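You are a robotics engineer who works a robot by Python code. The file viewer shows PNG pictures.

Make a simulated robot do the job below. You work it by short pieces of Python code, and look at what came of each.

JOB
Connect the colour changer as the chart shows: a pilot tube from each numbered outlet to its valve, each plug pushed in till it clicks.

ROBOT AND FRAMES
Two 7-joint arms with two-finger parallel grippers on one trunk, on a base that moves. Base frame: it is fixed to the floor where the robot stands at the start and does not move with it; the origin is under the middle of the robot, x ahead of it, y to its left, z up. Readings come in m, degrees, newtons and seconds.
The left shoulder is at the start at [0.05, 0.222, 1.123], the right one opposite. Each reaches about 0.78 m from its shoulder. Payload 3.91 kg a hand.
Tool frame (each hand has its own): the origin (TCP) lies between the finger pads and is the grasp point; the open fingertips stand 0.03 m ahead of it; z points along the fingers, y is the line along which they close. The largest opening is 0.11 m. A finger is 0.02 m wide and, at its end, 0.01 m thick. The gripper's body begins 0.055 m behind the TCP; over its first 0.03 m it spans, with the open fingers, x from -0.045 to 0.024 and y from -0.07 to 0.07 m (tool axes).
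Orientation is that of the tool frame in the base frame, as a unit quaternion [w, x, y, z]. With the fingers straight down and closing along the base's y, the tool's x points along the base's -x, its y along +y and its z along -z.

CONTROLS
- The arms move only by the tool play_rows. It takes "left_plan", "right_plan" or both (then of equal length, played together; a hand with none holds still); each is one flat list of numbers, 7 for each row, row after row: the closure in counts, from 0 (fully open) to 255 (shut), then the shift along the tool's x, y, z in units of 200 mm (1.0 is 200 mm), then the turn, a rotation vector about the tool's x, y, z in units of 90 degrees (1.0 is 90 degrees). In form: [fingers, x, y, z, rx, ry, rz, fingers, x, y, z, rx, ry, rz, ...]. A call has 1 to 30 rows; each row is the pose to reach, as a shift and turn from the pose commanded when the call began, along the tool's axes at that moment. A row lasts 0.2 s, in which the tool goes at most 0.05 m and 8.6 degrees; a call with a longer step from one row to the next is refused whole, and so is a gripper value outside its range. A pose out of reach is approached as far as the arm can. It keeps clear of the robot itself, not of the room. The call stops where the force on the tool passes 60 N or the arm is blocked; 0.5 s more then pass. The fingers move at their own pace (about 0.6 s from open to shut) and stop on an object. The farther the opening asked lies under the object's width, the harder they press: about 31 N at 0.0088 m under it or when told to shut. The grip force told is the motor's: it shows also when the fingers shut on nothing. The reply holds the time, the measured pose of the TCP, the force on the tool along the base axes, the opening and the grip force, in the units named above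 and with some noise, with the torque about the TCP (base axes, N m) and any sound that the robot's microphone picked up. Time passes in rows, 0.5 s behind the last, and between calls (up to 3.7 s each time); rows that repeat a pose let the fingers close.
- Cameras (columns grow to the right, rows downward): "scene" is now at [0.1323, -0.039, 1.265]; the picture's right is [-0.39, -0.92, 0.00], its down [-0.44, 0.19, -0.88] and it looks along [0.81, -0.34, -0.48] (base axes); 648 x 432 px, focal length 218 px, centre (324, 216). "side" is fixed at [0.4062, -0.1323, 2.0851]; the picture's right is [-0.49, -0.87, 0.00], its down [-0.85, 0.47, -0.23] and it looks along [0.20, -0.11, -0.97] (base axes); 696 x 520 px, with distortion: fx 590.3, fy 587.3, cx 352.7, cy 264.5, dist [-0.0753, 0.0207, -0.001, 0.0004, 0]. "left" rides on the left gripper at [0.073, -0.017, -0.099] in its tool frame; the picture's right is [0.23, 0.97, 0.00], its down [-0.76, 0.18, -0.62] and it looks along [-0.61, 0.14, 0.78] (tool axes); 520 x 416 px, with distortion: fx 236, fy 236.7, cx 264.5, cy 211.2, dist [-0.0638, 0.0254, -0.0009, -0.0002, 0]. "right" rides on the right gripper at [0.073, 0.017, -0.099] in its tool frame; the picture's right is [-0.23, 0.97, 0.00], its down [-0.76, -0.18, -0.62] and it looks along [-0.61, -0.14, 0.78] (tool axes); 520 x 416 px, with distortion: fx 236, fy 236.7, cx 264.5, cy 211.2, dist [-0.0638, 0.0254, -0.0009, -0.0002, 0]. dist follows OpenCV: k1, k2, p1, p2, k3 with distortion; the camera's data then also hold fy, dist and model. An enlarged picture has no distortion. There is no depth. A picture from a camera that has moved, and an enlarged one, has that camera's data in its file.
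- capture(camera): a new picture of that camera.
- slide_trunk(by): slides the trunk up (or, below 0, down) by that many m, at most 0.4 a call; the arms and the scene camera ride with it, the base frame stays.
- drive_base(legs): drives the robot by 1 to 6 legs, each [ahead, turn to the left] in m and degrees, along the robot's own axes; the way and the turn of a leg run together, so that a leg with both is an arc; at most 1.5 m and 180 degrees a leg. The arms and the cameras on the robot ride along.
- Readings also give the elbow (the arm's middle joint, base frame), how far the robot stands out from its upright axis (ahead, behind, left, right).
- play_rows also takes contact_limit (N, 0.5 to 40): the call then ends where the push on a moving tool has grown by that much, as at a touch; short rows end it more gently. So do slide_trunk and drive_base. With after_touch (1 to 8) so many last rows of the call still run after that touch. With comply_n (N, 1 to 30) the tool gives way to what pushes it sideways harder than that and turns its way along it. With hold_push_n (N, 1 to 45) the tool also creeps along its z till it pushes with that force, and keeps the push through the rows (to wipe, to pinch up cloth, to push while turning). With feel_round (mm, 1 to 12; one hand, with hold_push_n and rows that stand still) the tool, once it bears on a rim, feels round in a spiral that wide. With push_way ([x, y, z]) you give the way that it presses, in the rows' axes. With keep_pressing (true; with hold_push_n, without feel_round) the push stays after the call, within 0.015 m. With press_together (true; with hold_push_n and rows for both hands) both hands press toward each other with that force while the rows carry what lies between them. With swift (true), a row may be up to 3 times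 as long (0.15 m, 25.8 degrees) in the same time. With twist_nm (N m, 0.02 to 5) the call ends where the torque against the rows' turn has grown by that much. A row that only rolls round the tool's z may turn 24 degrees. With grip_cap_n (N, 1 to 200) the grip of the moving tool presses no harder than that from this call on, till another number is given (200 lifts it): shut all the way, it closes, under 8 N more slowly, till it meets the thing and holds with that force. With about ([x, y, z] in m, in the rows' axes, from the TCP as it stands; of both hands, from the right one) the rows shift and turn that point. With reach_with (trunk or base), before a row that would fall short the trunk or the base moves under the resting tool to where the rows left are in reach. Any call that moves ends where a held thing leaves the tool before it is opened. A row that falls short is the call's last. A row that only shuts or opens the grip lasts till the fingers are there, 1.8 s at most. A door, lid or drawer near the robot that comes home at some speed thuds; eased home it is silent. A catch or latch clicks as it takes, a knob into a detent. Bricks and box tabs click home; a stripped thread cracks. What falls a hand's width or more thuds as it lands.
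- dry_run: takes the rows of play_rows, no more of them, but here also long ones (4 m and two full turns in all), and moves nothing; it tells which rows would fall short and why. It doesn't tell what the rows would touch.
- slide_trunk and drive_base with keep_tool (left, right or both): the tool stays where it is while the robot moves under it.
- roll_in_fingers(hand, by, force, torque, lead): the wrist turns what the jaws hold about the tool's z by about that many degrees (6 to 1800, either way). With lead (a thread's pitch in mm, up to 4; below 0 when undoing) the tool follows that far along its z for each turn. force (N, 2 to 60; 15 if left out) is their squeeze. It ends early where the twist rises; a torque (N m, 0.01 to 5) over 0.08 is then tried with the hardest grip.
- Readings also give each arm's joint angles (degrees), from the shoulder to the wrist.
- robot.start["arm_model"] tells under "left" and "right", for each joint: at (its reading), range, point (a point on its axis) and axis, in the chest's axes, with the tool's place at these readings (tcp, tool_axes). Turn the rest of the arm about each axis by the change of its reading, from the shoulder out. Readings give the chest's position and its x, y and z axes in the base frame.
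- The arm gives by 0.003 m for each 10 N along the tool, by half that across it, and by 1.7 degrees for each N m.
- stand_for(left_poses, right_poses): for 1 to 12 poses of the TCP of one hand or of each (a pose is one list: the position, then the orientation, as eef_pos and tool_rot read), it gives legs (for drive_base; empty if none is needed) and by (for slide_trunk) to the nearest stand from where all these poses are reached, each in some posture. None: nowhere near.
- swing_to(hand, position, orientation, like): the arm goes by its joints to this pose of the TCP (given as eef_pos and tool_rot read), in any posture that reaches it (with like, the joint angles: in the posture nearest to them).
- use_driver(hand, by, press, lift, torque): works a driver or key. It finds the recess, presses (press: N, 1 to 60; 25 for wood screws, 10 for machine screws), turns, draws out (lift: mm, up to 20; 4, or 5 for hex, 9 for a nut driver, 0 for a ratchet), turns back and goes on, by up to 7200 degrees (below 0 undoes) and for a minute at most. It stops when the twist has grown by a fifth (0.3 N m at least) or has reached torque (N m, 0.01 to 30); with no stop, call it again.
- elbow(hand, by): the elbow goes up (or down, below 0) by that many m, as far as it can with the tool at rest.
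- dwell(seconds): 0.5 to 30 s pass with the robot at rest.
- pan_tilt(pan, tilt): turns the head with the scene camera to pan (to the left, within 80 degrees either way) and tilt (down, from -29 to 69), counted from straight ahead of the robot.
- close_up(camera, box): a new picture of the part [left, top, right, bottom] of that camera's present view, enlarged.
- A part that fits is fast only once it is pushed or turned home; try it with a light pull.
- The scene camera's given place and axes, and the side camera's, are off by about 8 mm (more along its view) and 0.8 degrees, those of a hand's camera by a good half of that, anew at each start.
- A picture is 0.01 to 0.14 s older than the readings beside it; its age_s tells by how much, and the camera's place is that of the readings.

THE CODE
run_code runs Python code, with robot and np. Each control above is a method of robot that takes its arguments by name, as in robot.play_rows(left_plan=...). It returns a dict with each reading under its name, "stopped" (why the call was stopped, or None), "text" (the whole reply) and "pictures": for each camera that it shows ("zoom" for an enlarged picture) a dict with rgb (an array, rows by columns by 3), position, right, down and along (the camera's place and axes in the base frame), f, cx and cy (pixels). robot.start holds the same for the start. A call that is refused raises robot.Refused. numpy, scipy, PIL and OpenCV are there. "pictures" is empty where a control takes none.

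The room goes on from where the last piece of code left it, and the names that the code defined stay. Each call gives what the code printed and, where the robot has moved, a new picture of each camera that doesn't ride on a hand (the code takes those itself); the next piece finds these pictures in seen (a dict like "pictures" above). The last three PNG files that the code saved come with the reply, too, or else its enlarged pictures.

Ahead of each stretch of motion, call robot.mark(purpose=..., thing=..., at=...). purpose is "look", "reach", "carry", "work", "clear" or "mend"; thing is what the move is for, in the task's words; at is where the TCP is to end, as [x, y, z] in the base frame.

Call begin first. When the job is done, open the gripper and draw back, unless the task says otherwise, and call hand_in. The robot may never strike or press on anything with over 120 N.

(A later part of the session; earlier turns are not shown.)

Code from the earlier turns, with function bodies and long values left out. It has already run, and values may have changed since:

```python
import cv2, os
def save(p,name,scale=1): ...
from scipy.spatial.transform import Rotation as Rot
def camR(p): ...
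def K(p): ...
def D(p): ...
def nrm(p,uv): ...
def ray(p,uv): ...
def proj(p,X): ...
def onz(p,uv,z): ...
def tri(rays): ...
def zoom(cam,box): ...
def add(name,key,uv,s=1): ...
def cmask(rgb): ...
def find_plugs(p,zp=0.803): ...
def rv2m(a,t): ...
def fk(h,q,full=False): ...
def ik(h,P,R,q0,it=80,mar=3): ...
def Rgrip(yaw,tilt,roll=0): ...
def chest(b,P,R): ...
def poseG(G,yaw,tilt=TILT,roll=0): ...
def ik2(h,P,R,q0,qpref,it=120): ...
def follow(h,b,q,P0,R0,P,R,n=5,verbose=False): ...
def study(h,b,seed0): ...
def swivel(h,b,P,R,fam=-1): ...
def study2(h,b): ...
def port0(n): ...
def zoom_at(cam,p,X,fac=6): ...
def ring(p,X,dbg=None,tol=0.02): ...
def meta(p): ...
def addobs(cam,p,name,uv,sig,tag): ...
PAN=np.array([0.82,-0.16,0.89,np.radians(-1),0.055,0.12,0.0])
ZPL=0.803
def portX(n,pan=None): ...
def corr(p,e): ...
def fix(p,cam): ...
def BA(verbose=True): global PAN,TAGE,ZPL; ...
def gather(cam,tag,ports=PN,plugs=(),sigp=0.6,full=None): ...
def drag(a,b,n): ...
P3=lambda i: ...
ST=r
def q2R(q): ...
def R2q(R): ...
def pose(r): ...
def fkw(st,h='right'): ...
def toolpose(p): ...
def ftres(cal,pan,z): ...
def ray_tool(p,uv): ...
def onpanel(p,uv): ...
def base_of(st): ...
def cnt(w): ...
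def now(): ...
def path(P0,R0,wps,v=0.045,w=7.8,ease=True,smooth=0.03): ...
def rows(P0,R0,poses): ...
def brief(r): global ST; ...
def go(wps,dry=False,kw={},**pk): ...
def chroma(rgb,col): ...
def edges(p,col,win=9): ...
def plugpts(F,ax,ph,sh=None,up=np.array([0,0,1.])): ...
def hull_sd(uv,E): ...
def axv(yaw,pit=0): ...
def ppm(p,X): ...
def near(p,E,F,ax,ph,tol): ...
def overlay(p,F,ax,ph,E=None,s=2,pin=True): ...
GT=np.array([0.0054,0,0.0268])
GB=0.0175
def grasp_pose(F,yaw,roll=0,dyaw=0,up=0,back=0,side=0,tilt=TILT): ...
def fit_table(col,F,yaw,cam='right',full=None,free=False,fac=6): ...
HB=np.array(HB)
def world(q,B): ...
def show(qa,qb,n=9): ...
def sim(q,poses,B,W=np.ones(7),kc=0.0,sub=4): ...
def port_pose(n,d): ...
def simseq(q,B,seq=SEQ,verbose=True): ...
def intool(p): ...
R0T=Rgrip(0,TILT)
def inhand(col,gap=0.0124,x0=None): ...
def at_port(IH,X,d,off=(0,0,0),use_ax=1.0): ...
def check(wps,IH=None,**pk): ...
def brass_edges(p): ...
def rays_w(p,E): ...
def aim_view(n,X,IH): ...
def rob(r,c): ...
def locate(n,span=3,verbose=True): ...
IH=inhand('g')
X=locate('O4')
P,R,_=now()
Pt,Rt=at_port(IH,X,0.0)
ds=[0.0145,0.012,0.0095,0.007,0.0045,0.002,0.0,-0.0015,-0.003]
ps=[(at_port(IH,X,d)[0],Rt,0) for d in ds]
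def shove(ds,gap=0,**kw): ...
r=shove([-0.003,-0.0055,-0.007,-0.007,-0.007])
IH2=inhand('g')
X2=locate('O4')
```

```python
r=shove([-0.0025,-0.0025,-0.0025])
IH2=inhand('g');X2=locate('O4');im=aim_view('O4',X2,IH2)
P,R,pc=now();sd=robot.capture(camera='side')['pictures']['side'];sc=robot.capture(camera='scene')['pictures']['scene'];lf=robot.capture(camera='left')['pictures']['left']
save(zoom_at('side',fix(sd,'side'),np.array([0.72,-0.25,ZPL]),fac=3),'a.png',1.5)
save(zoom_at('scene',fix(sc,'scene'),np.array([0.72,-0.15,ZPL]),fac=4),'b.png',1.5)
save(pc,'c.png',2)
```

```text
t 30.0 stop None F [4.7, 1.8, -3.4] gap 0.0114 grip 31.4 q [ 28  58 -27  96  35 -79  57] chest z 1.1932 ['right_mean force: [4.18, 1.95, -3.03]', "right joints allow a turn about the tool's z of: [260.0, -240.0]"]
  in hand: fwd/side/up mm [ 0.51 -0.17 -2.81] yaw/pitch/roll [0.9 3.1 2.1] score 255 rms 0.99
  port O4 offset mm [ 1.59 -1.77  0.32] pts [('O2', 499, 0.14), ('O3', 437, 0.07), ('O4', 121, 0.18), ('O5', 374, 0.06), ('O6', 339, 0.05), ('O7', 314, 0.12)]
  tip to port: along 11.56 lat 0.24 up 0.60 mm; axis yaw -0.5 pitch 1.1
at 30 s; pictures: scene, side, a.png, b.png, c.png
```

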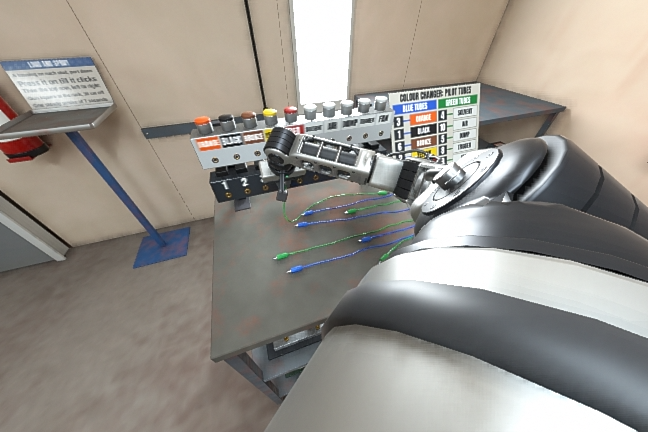

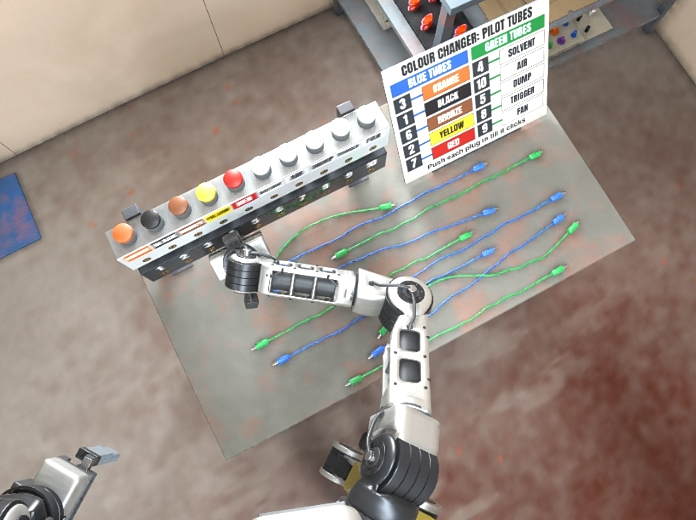

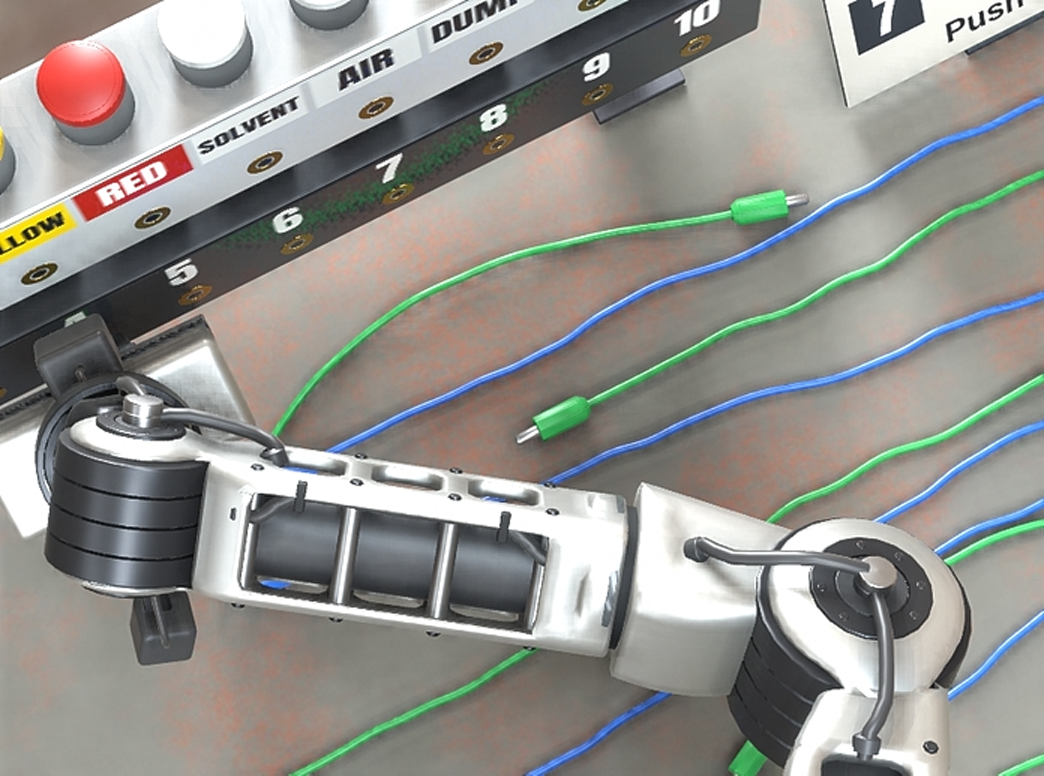

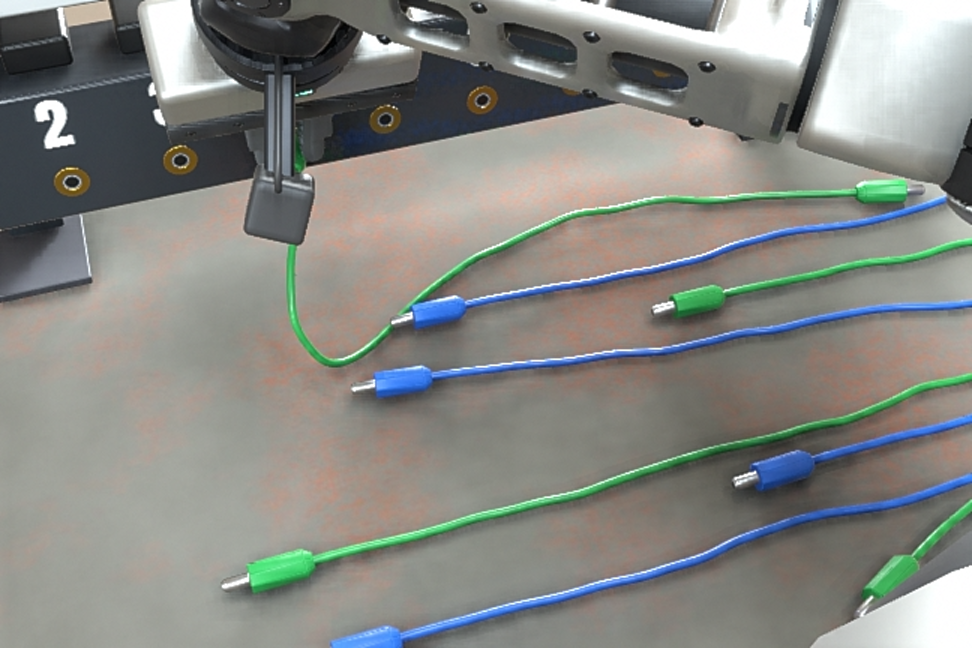

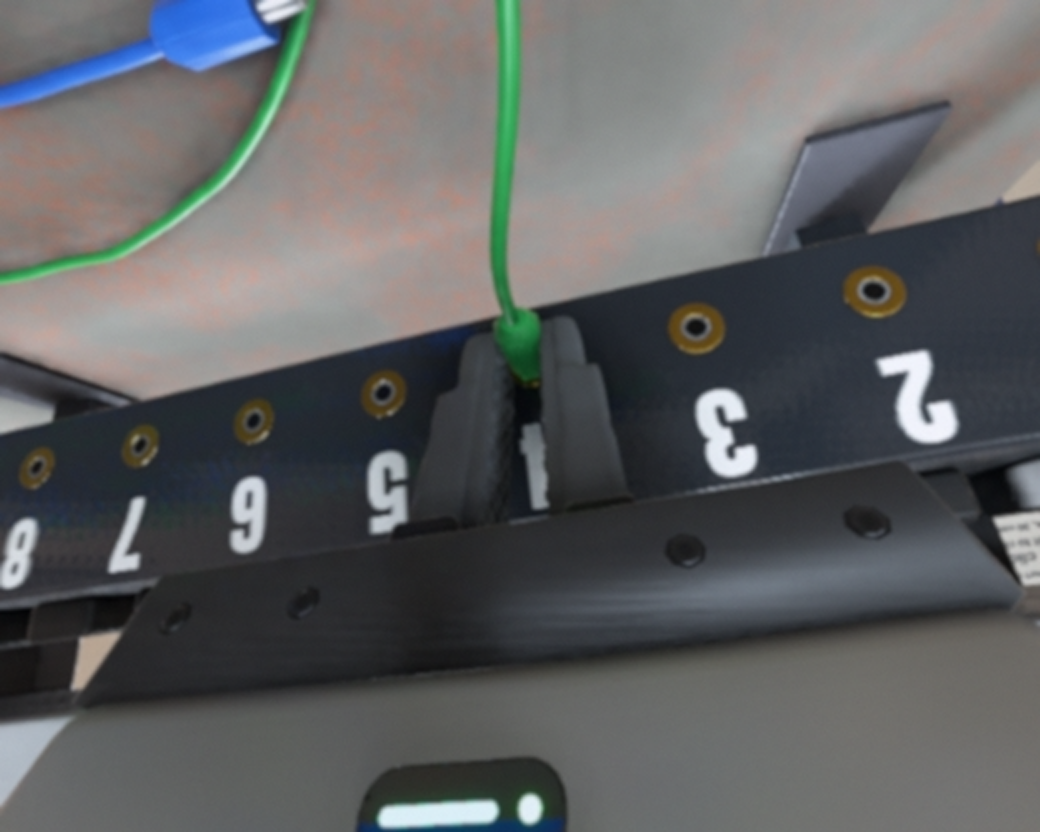

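```python
def ortho(pics,c,half=0.08,res=0.00025,z=None):
    z=ZPL-0.003 if z is None else z;hx,hy=(half,half) if np.isscalar(half) else half
    nx,ny=int(2*hx/res),int(2*hy/res);xs=c[0]+hx-(np.arange(nx)+.5)*res;ys=c[1]+hy-(np.arange(ny)+.5)*res
    Xg,Yg=np.meshgrid(xs,ys,indexing='ij');Q=np.c_[Xg.ravel(),Yg.ravel(),np.full(Xg.size,z)];out=np.zeros((nx,ny,3),np.uint8)
    for p in pics:
        Xc=(Q-p['position'])@camR(p);u=(p['f']*Xc[:,0]/Xc[:,2]+p['cx']).reshape(nx,ny).astype(np.float32);v=(p['f']*Xc[:,1]/Xc[:,2]+p['cy']).reshape(nx,ny).astype(np.float32)
        H,W=p['rgb'].shape[:2];ok=(u>1)&(v>1)&(u<W-2)&(v<H-2);im=cv2.remap(p['rgb'],u,v,cv2.INTER_LINEAR);out[ok]=im[ok]
    T=lambda X:np.round(np.c_[(c[1]+hy-np.atleast_2d(X)[:,1])/res,(c[0]+hx-np.atleast_2d(X)[:,0])/res]).astype(np.int32)
    return out,T
def footprint(im,T,Pg,Rg,gap):
    for s in(1,-1):
        for pts,col in(([(.01,.03),(.0055,.03),(.01,.0265)],(255,0,0)),([(.01,.03),(-.01,.03),(.01,.018)],(255,255,0))):
            X=np.array([Pg+Rg@[x,s*(gap/2+w),z] for x,z in pts for w in(0,.01)]);cv2.polylines(im,[cv2.convexHull(T(X))],True,col,1)
    X=Pg+HB[:8]@Rg.T;cv2.polylines(im,[cv2.convexHull(T(X))],True,(255,255,255),1)
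    X=np.array([Pg+Rg@[x,y,z] for x in(.062,.098) for y in(0.002,.036) for z in(-.095,-.13)]);cv2.polylines(im,[cv2.convexHull(T(X))],True,(255,255,255),1)
    cv2.line(im,tuple(T(portX('O1')+[0,.03,0])[0].tolist()),tuple(T(portX('O10')-[0,.03,0])[0].tolist()),(255,0,255),1)
def Fof(c,yaw): return np.r_[c[0],c[1],ZPL]+0.0135*axv(np.radians(yaw))
F,yaw,im=fit_table('b',Fof(P3(2),85),85,cam='scene',free=True);save(im,'b.png')
Pg,Rg=grasp_pose(F,yaw)
p=fix(zoom_at('scene',fix(sc,'scene'),F,4),'scene');o,T=ortho([p],F,0.11);footprint(o,T,Pg,Rg,0.021);save(o,'a.png')
```

```text
fit scene F [ 0.7388 -0.116   0.8249] yaw 86.6 pitch -0.2 roll 1.5 n 112 rms 0.74
at 30 s; pictures: b.png, a.png
```

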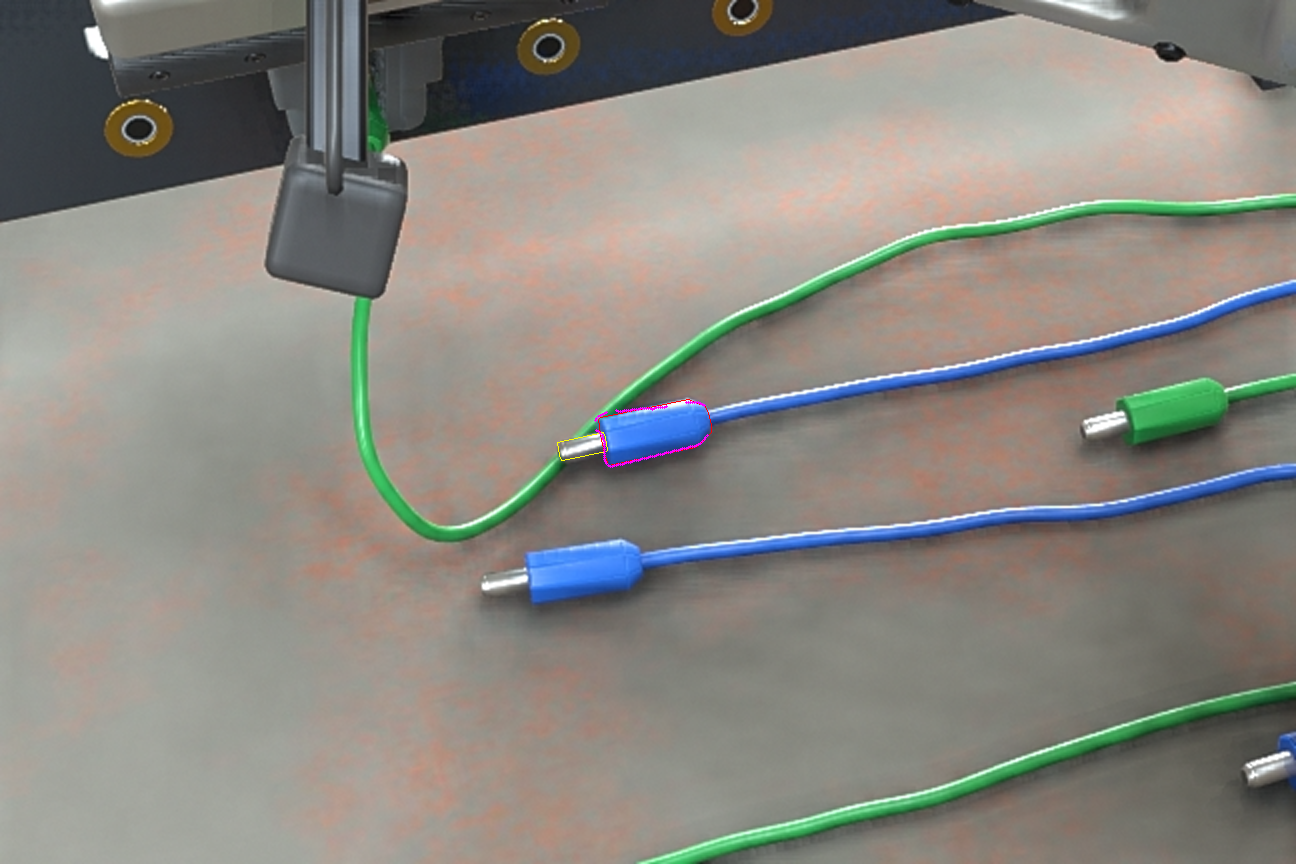

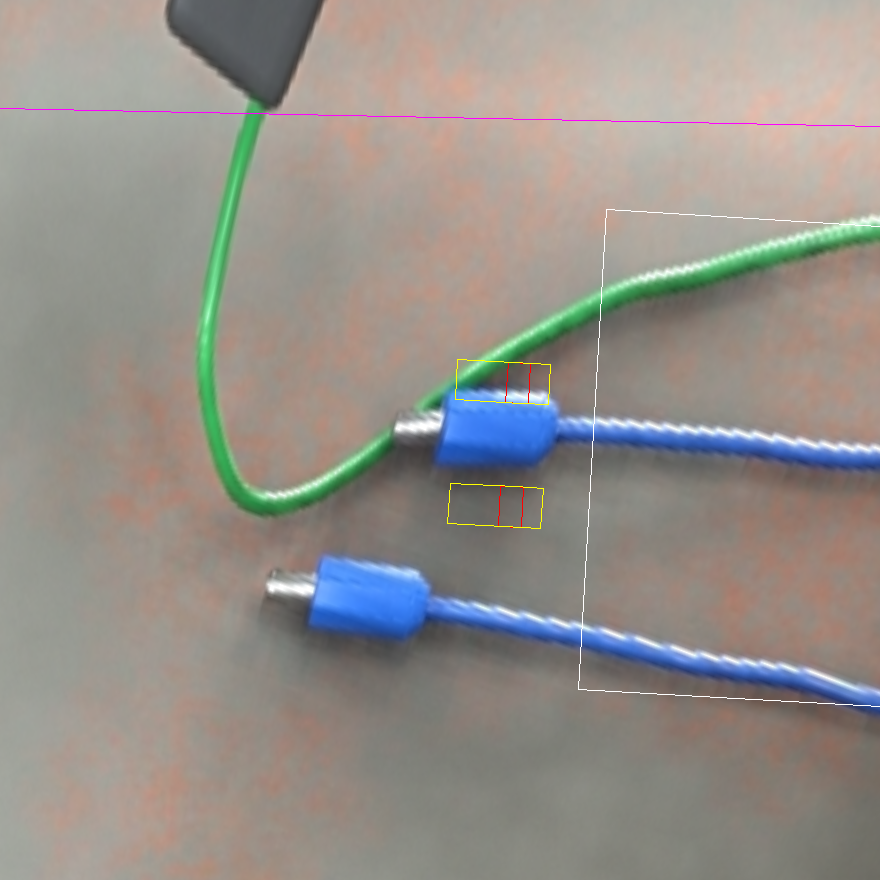

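```python
OPEN=0.020
def Gof(P,R): return P+R@GT
def reach(F,yaw,label,mid=None,gap=OPEN,up=0.025,release=True,do=True,v=0.04,**gk):
    P,R,_=now();G=Gof(P,R);NAX=axv(PAN[3]);Pg,Rg=grasp_pose(F,yaw,**gk);gk2=dict(gk);gk2['up']=up;Pp,Rp=grasp_pose(F,yaw,**gk2)
    wps=[(P-NAX*0.028+[0,0,0.032],R,gap)] if release else []
    for m in (mid or []): wps.append((*poseG(m[0],m[1],*m[2:]),gap))
    wps.append((Pp,Rp,gap))
    ok=check(wps,v=v,w=7.8)
    if not(ok and do): return None
    ps=path(P,R,wps,v=v,w=7.8);n0=0
    if release:
        robot.mark(purpose='clear',thing='plug just clicked in',at=[float(x) for x in wps[0][0]])
        brief(robot.play_rows(right_plan=rows(P,R,[(P,R,gap)])));P,R,_=now();ps=path(P,R,wps,v=v,w=7.8)
    robot.mark(purpose='reach',thing=label,at=[float(x) for x in Pg])
    r=brief(robot.play_rows(right_plan=rows(P,R,ps)));P,R,_=now()
    print('   err mm',((P-Pp)*1000).round(1),np.degrees(Rot.from_matrix(R@Rp.T).as_rotvec()).round(2));return r
def look_plug(col,F,yaw,gap=OPEN,**gk):
    P,R,pc=now();F,yaw,im=fit_table(col,F,yaw,full=pc,free=True);save(im,'a.png')
    p=fix(zoom_at('right',fix(pc,'right'),F-0.02*axv(np.radians(yaw)),3),'right');o,T=ortho([p],F-0.02*axv(np.radians(yaw)),0.05,res=0.00015,z=F[2]-0.004)
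    footprint(o,T,*grasp_pose(F,yaw,**gk),gap);save(o,'b.png');return F,yaw
r=reach(F,yaw,'blue pilot tube, left plug (for outlet 3)',mid=[([0.738,-0.115,0.915],55)])
if r: F,yaw=look_plug('b',F,yaw)
```

```text
check rows 15 panel clear [10 25 32 33 35 38 41 45 44 42 36 30 26 23 22] zmin 0.845 q end [ 13  77 -29  76 116 -58 -75] margin 32 e 0.000 | every row is in reach
t 31.0 stop None F [-0.1, 0.7, 0.5] gap 0.0205 grip 0.0 q [ 28  58 -27  95  35 -79  57] chest z 1.1933 ['right_mean force: [-0.26, -0.27, -0.51]', "right joints allow a turn about the tool's z of: [260.0, -240.0]"]
t 34.4 stop None F [0.3, -0.5, -0.3] gap 0.0205 grip 0.0 q [ 11  78 -28  77 118 -57 -75] chest z 1.1932 ["right joints allow a turn about the tool's z of: [250.0, -100.0]"]
   err mm [-3.1 -2.1  0.3] [-0.05 -0.01 -0.45]
  fit right F [ 0.7381 -0.1178  0.8261] yaw 88.8 pitch -0.2 roll -0.3 n 499 rms 0.80
at 34 s; pictures: scene, side, a.png, b.png
```

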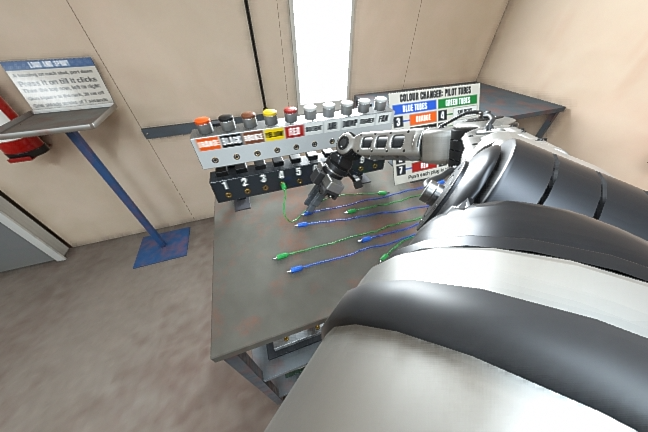

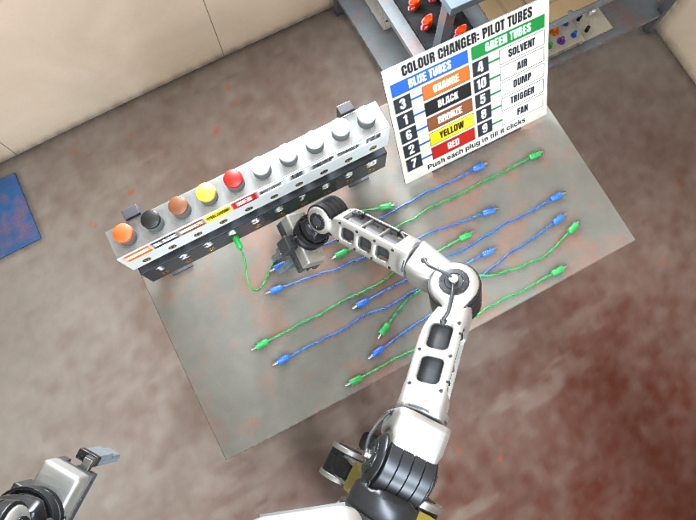

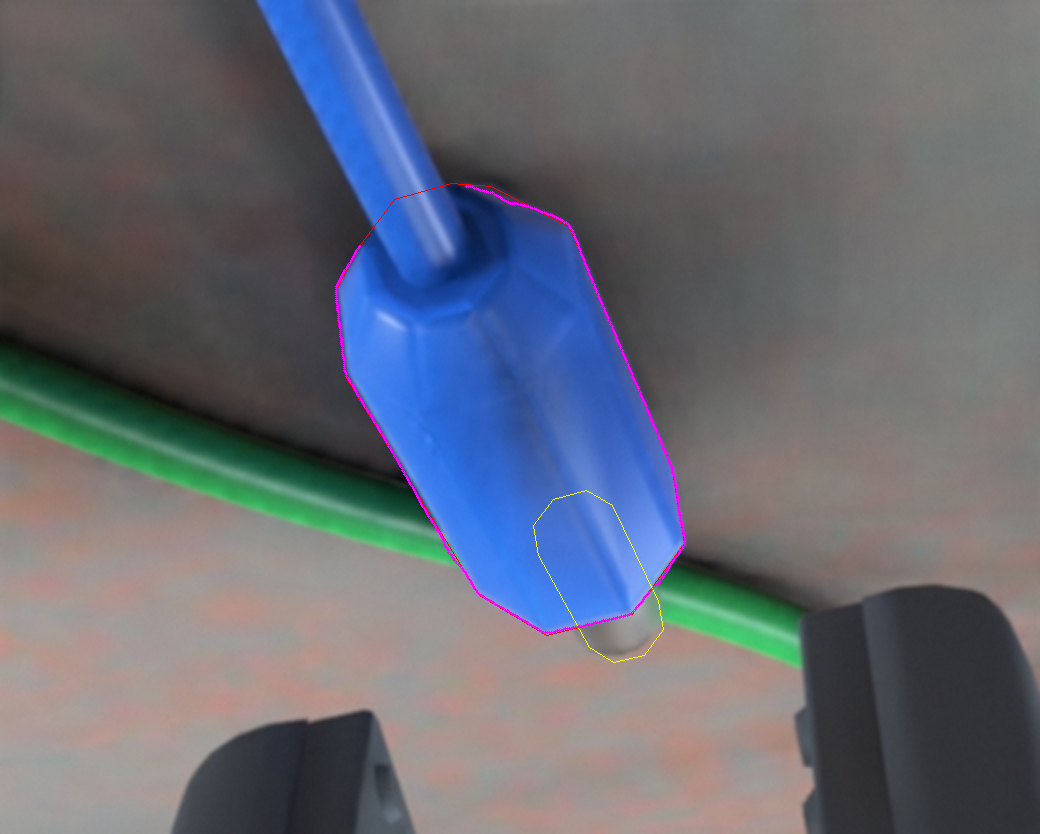

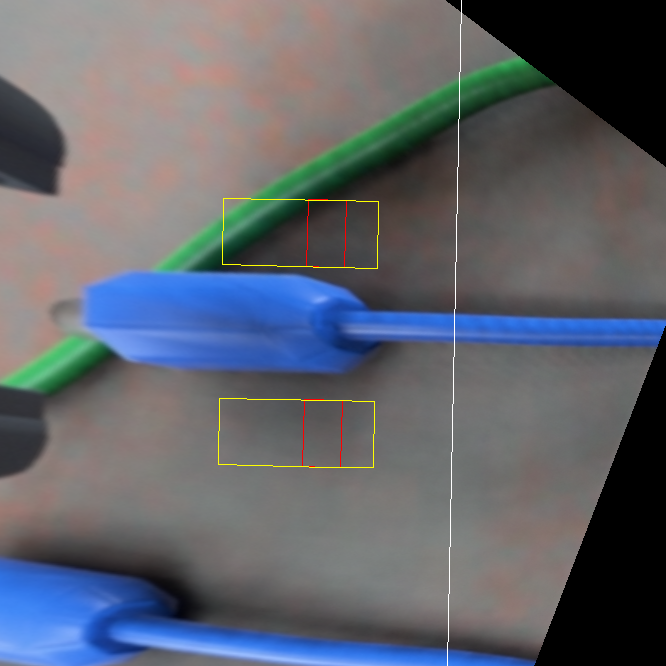

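```python
IHN=dict(F=GT+R0T.T@[GB,0,-0.001],ax=R0T.T@[1.,0,0])
def grab(F,yaw,gap=OPEN,**gk):
    P,R,_=now();Pg,Rg=grasp_pose(F,yaw,**gk);h=(P-Pg)[2]
    ps=path(P,R,[(Pg+[0,0,h*0.6],Rg,gap),(Pg,Rg,gap)],v=0.012,w=4)+[(Pg,Rg,gap),(Pg,Rg,0)]
    return brief(robot.play_rows(right_plan=rows(P,R,ps)))
def carry(col,n,mid,label,lift=(0,0,0.035),v=0.035,d=0.024):
    global IH,XP
    IH=inhand(col);save(IH['im'],'c.png')
    if IH['score']<120 or not 0.009<ST['right_finger_gap']<0.0135: print('GRIP DOUBTFUL');return False
    P,R,_=now();wps=[(P+lift,R,0)]+[(*poseG(m[0],m[1],*m[2:]),0) for m in mid]+[(*at_port(IH,portX(n),d),0)]
    if not check(wps,IH,v=v,w=7.8): return False
    robot.mark(purpose='carry',thing=label,at=[float(x) for x in wps[-1][0]])
    r=go(wps,v=v,w=7.8)
    IH=inhand(col,x0=IH['x']);XP=locate(n);save(aim_view(n,XP,IH),'a.png');save(now()[2],'b.png',2);return True
r=grab(F,yaw)
ok=carry('b','O3',[([0.735,-0.10,0.915],60),([0.755,-0.035,0.91],15)],'blue pilot tube plug to outlet 3')
```

```text
t 36.1 stop None F [0.0, -0.4, 0.8] gap 0.0113 grip 30.7 q [ 15  72 -29  71 114 -61 -80] chest z 1.1933 ['right_mean force: [0.03, -0.45, 0.59]', "right joints allow a turn about the tool's z of: [250.0, -90.0]"]
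  in hand: fwd/side/up mm [-0.1  -0.08 -0.09] yaw/pitch/roll [ 1.2 -0.5  2.2] score 207 rms 1.37
  check rows 15 panel clear [19 20 24 29 36 43 46 50 48 46 41 35 23 16 12] zmin 0.852 q end [ 32  51 -32  99  27 -84  63] margin 31 e 0.000 | every row is in reach
t 39.5 stop None F [0.3, -0.7, 0.1] gap 0.0113 grip 30.6 q [ 31  50 -31  99  26 -84  63] chest z 1.1933 ["right joints allow a turn about the tool's z of: [180.0, -260.0]"]
   rows 15 err mm [-1.3  0.5  0.5] deg [-0.16  0.29  0.03]
  in hand: fwd/side/up mm [ 0.63 -0.07 -0.56] yaw/pitch/roll [ 0.9 -0.4  2.2] score 216 rms 1.21
  port O3 offset mm [ 1.67 -0.5   1.68] pts [('O1', 404, 0.14), ('O2', 384, 0.12), ('O3', 125, 0.07), ('O4', 195, 0.15), ('O5', 297, 0.18), ('O6', 237, 0.23)]
  tip to port: along -14.41 lat 0.71 up -1.87 mm; axis yaw -0.3 pitch -0.3
at 40 s; pictures: scene, side, c.png, a.png, b.png
```

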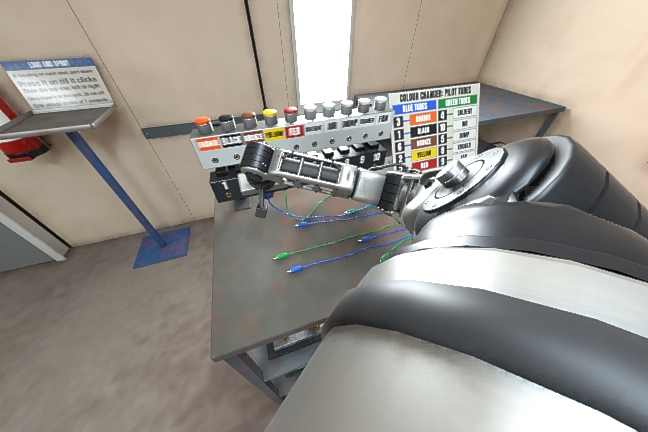

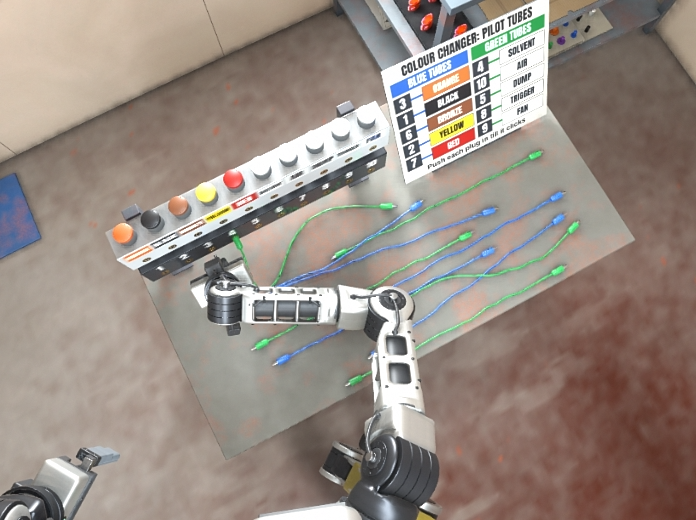

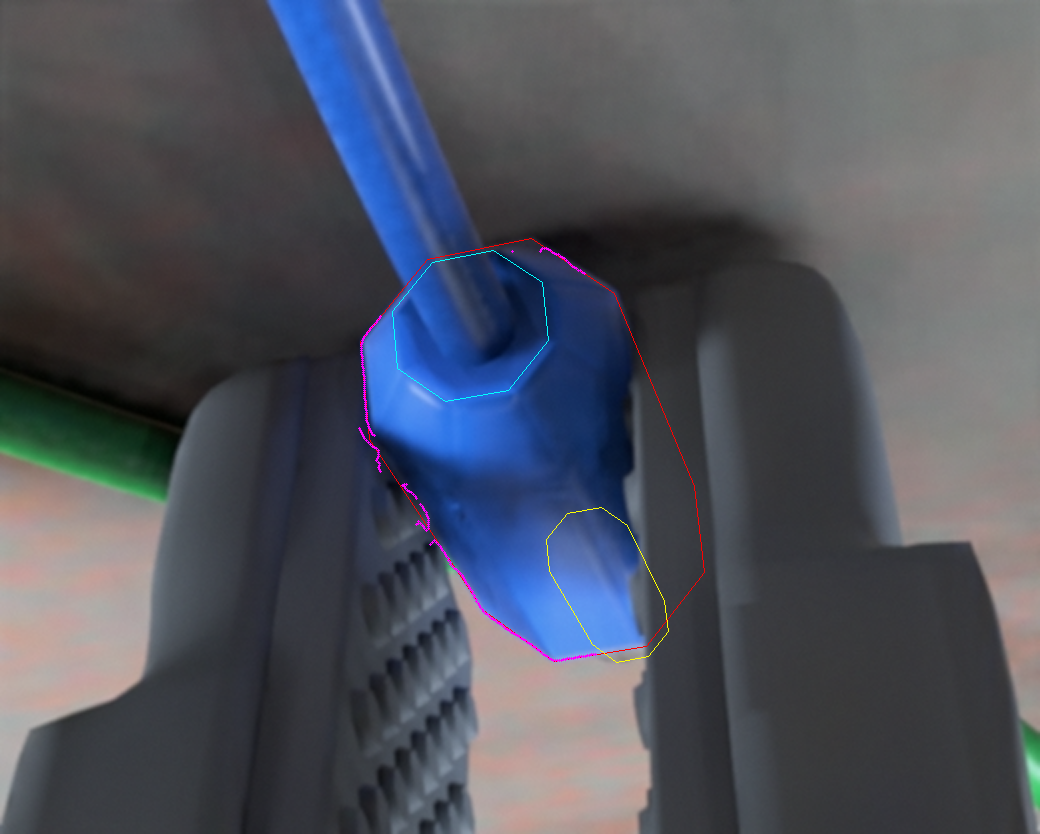

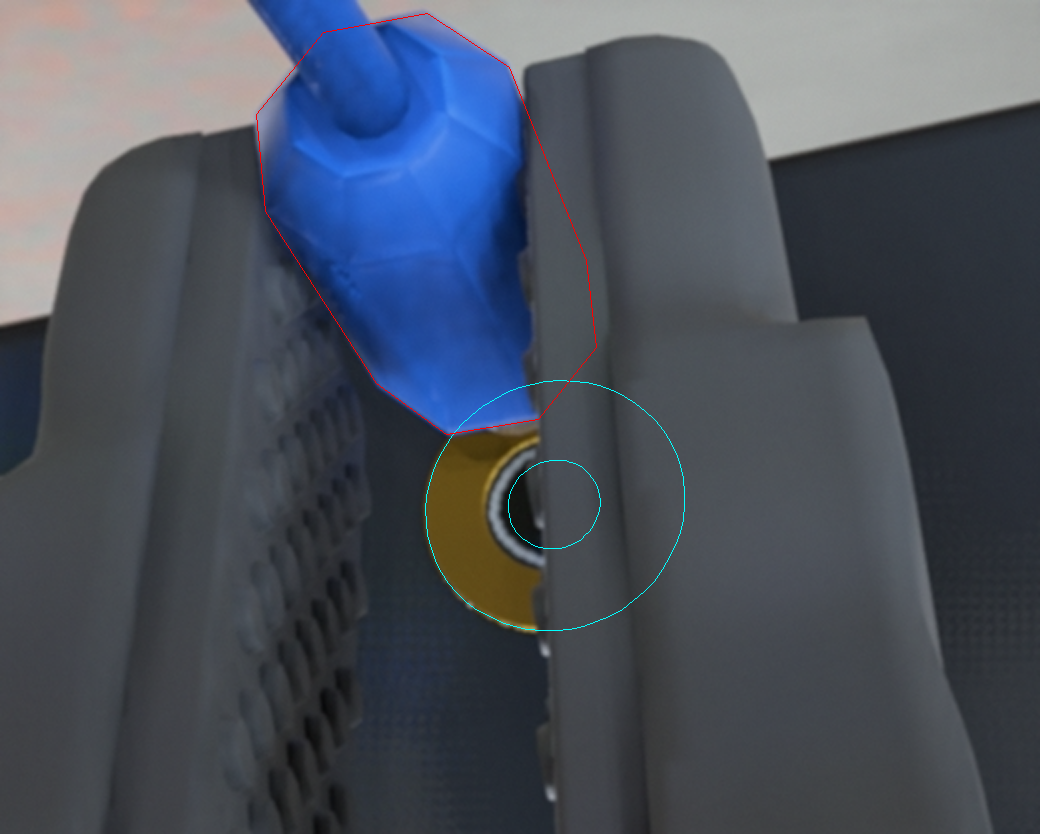

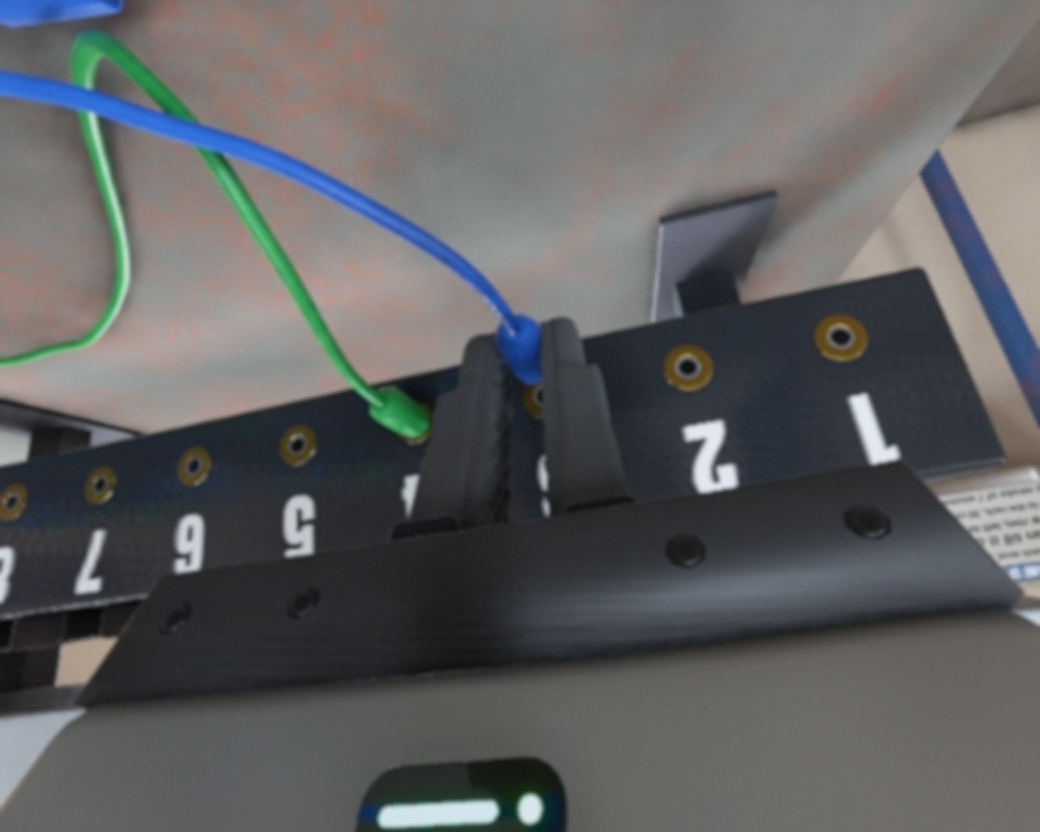

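```python
def snapped(r): return 'heard' in r['text'] and ('snap' in r['text'].split('heard')[1] or 'click' in r['text'].split('heard')[1])
def status(col,n):
    I=inhand(col,x0=IH['x']);X=locate(n,verbose=False);return aim_view(n,X,I)
def insert(col,n,label):
    P,R,_=now();NAX=axv(PAN[3]);LAT=np.array([-NAX[1],NAX[0],0]);off=LAT*0.0002+[0,0,0.0004]
    Pt,Rt=at_port(IH,XP,0.0,off)
    robot.mark(purpose='work',thing=label,at=[float(x) for x in Pt])
    ds=[0.019,0.0155,0.0125,0.0095,0.006,0.0025,-0.0005,-0.003,-0.0055,-0.007]
    r=brief(robot.play_rows(right_plan=rows(P,R,[(at_port(IH,XP,d,off)[0],Rt,0) for d in ds]),contact_limit=17))
    save(status(col,n),'a.png');return r
def pull(col,n):
    f=-np.array(ST['right_wrist_force'])@axv(PAN[3]);d=(f+4)/2200
    r=shove([-d*0.4,-d*0.8,-d,-d,-d]);save(status(col,n),'a.png');return r
r=insert('b','O3','blue pilot tube plug into outlet 3')
if snapped(r): r=pull('b','O3')
```

```text
t 42.5 stop stopped in row 10 (right hand): the force on the tool changed by as much as was asked; the commanded pose now lies on the row's line, as far along as the tool got F [-3.2, -1.6, -0.1] gap 0.0112 grip 31.4 q [ 34  49 -31  93  27 -82  58] chest z 1.1932 ["right joints allow a turn about the tool's z of: [180.0, -250.0]", 'heard: snap', "stopped in row 10 (right hand): the force on the tool changed by as much as was asked; the commanded pose now lies on the row's line, as far along as the tool got"]
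  in hand: fwd/side/up mm [ 1.16 -0.17 -1.06] yaw/pitch/roll [ 0.6 -0.2  1.9] score 237 rms 1.03
  tip to port: along 11.75 lat 0.16 up 0.10 mm; axis yaw -0.4 pitch -0.2
t 43.6 stop None F [1.7, -2.1, 0.5] gap 0.0112 grip 30.8 q [ 33  49 -31  93  27 -82  59] chest z 1.1933 ['right_mean force: [2.46, -0.95, -0.09]', "right joints allow a turn about the tool's z of: [180.0, -250.0]"]
  in hand: fwd/side/up mm [ 0.72 -0.1  -0.81] yaw/pitch/roll [ 0.4 -0.4  1.7] score 229 rms 1.10
  tip to port: along 11.27 lat 0.16 up 0.31 mm; axis yaw -0.5 pitch 0.1
at 44 s; pictures: scene, side, a.png
```

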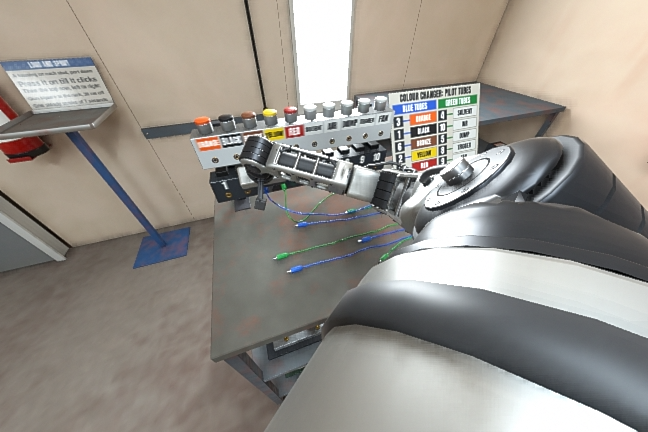

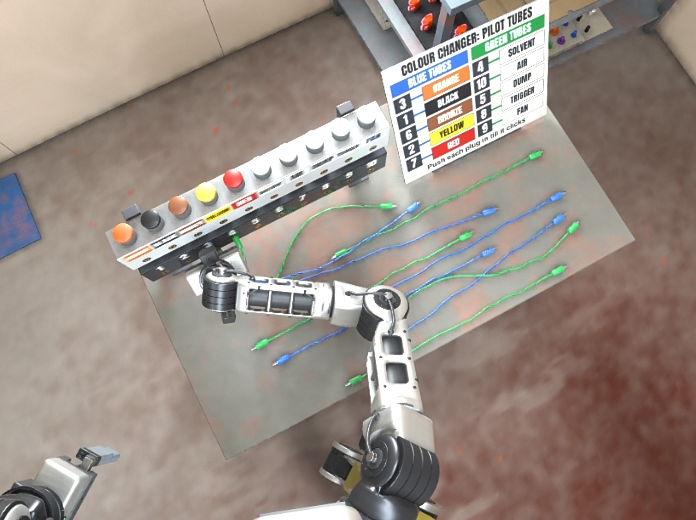

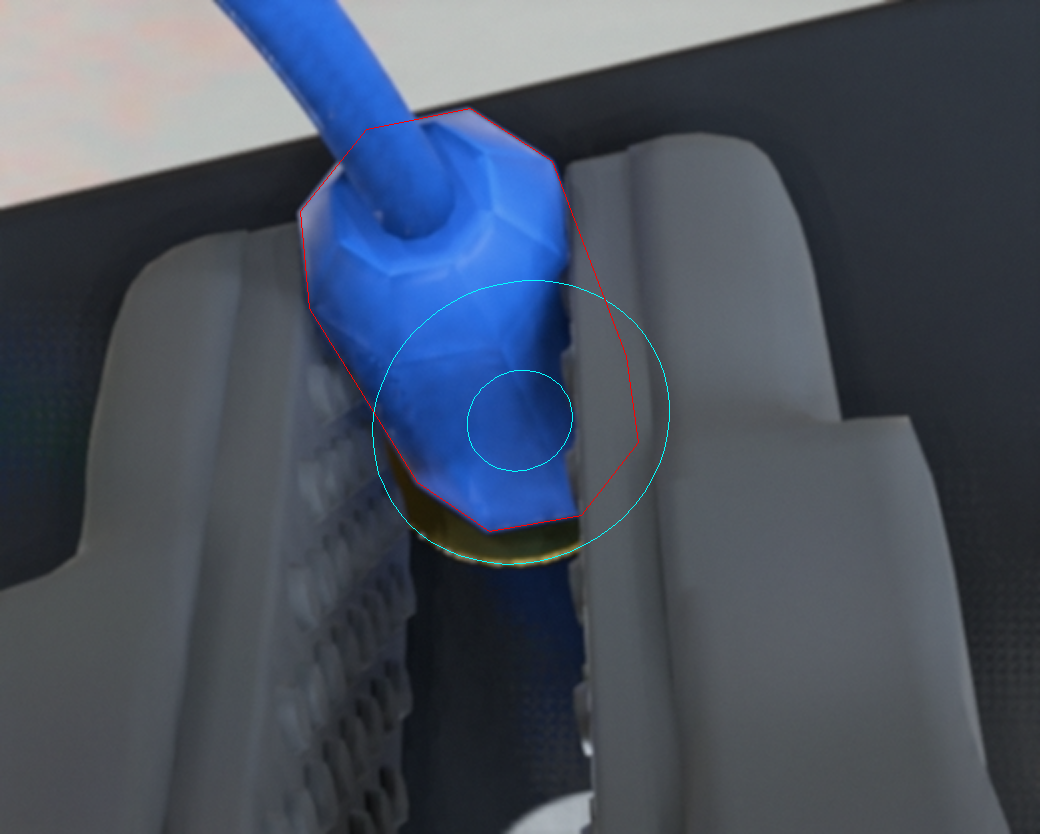

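```python
def survey(name='a.png',c=(0.63,-0.33),half=(0.23,0.5),res=0.0008):
    sd=fix(robot.capture(camera='side')['pictures']['side'],'side');pics=[]
    for x in np.linspace(c[0]-half[0]*0.5,c[0]+half[0]*0.5,2):
        for y in np.linspace(c[1]-half[1]*0.8,c[1]+half[1]*0.8,5):
            p=zoom_at('side',sd,np.array([x,y,ZPL]),2.8)
            if p is not None: pics.append(fix(p,'side'))
    o,T=ortho(pics,c,half,res)
    for y in np.arange(-0.8,0.21,0.1):
        u=T(np.array([c[0]-half[0],y,0]))[0];cv2.line(o,(int(u[0]),o.shape[0]-1),(int(u[0]),o.shape[0]-10),(255,255,0),1);cv2.putText(o,'%.1f'%y,(int(u[0])-14,o.shape[0]-14),0,0.4,(255,255,0),1)
    for x in np.arange(0.5,0.86,0.1):
        u=T(np.array([x,c[1]+half[1],0]))[0];cv2.line(o,(0,int(u[1])),(10,int(u[1])),(255,255,0),1);cv2.putText(o,'%.1f'%x,(12,int(u[1])+4),0,0.4,(255,255,0),1)
    found=[]
    for p in pics:
        for d in find_plugs(p,ZPL):
            if d['c'][0]<0.80 and 0.40<d['c'][0] and 300<d['area']<470 and all(np.linalg.norm(d['c']-e['c'])>0.008 for e in found): found.append(d)
    for d in sorted(found,key=lambda d:-d['c'][0]): print('  ',d['col'],d['c'][:2].round(3),'yaw %.0f'%d['yaw'],'area %.0f'%d['area'])
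    save(o,name);return found
def view(cam,X,name,fac=4,s=1.6):
    p=robot.capture(camera=cam)['pictures'][cam];z=zoom_at(cam,fix(p,cam),np.array(X,float),fac);save(z,name,s);return fix(z,cam)
fd=survey();p=view('scene',[0.7,-0.17,ZPL],'b.png');p=view('left',[0.7,-0.08,ZPL],'c.png',3,2)
```

```text
g [ 0.745 -0.401] yaw -119 area 419
   b [ 0.712 -0.451] yaw -80 area 324
   g [ 0.7   -0.261] yaw 86 area 314
   g [ 0.687 -0.762] yaw -89 area 433
   b [ 0.623 -0.595] yaw -98 area 440
   g [ 0.605 -0.016] yaw 89 area 448
   g [ 0.599 -0.519] yaw -90 area 435
   b [ 0.578 -0.75 ] yaw -89 area 425
   b [ 0.554 -0.041] yaw 88 area 423
   b [ 0.543 -0.543] yaw -91 area 426
   b [ 0.531 -0.723] yaw -83 area 424
   g [ 0.498 -0.742] yaw -74 area 448
   g [ 0.442 -0.154] yaw 88 area 432
   g [ 0.432 -0.656] yaw -90 area 468
at 44 s; pictures: a.png, b.png, c.png
```

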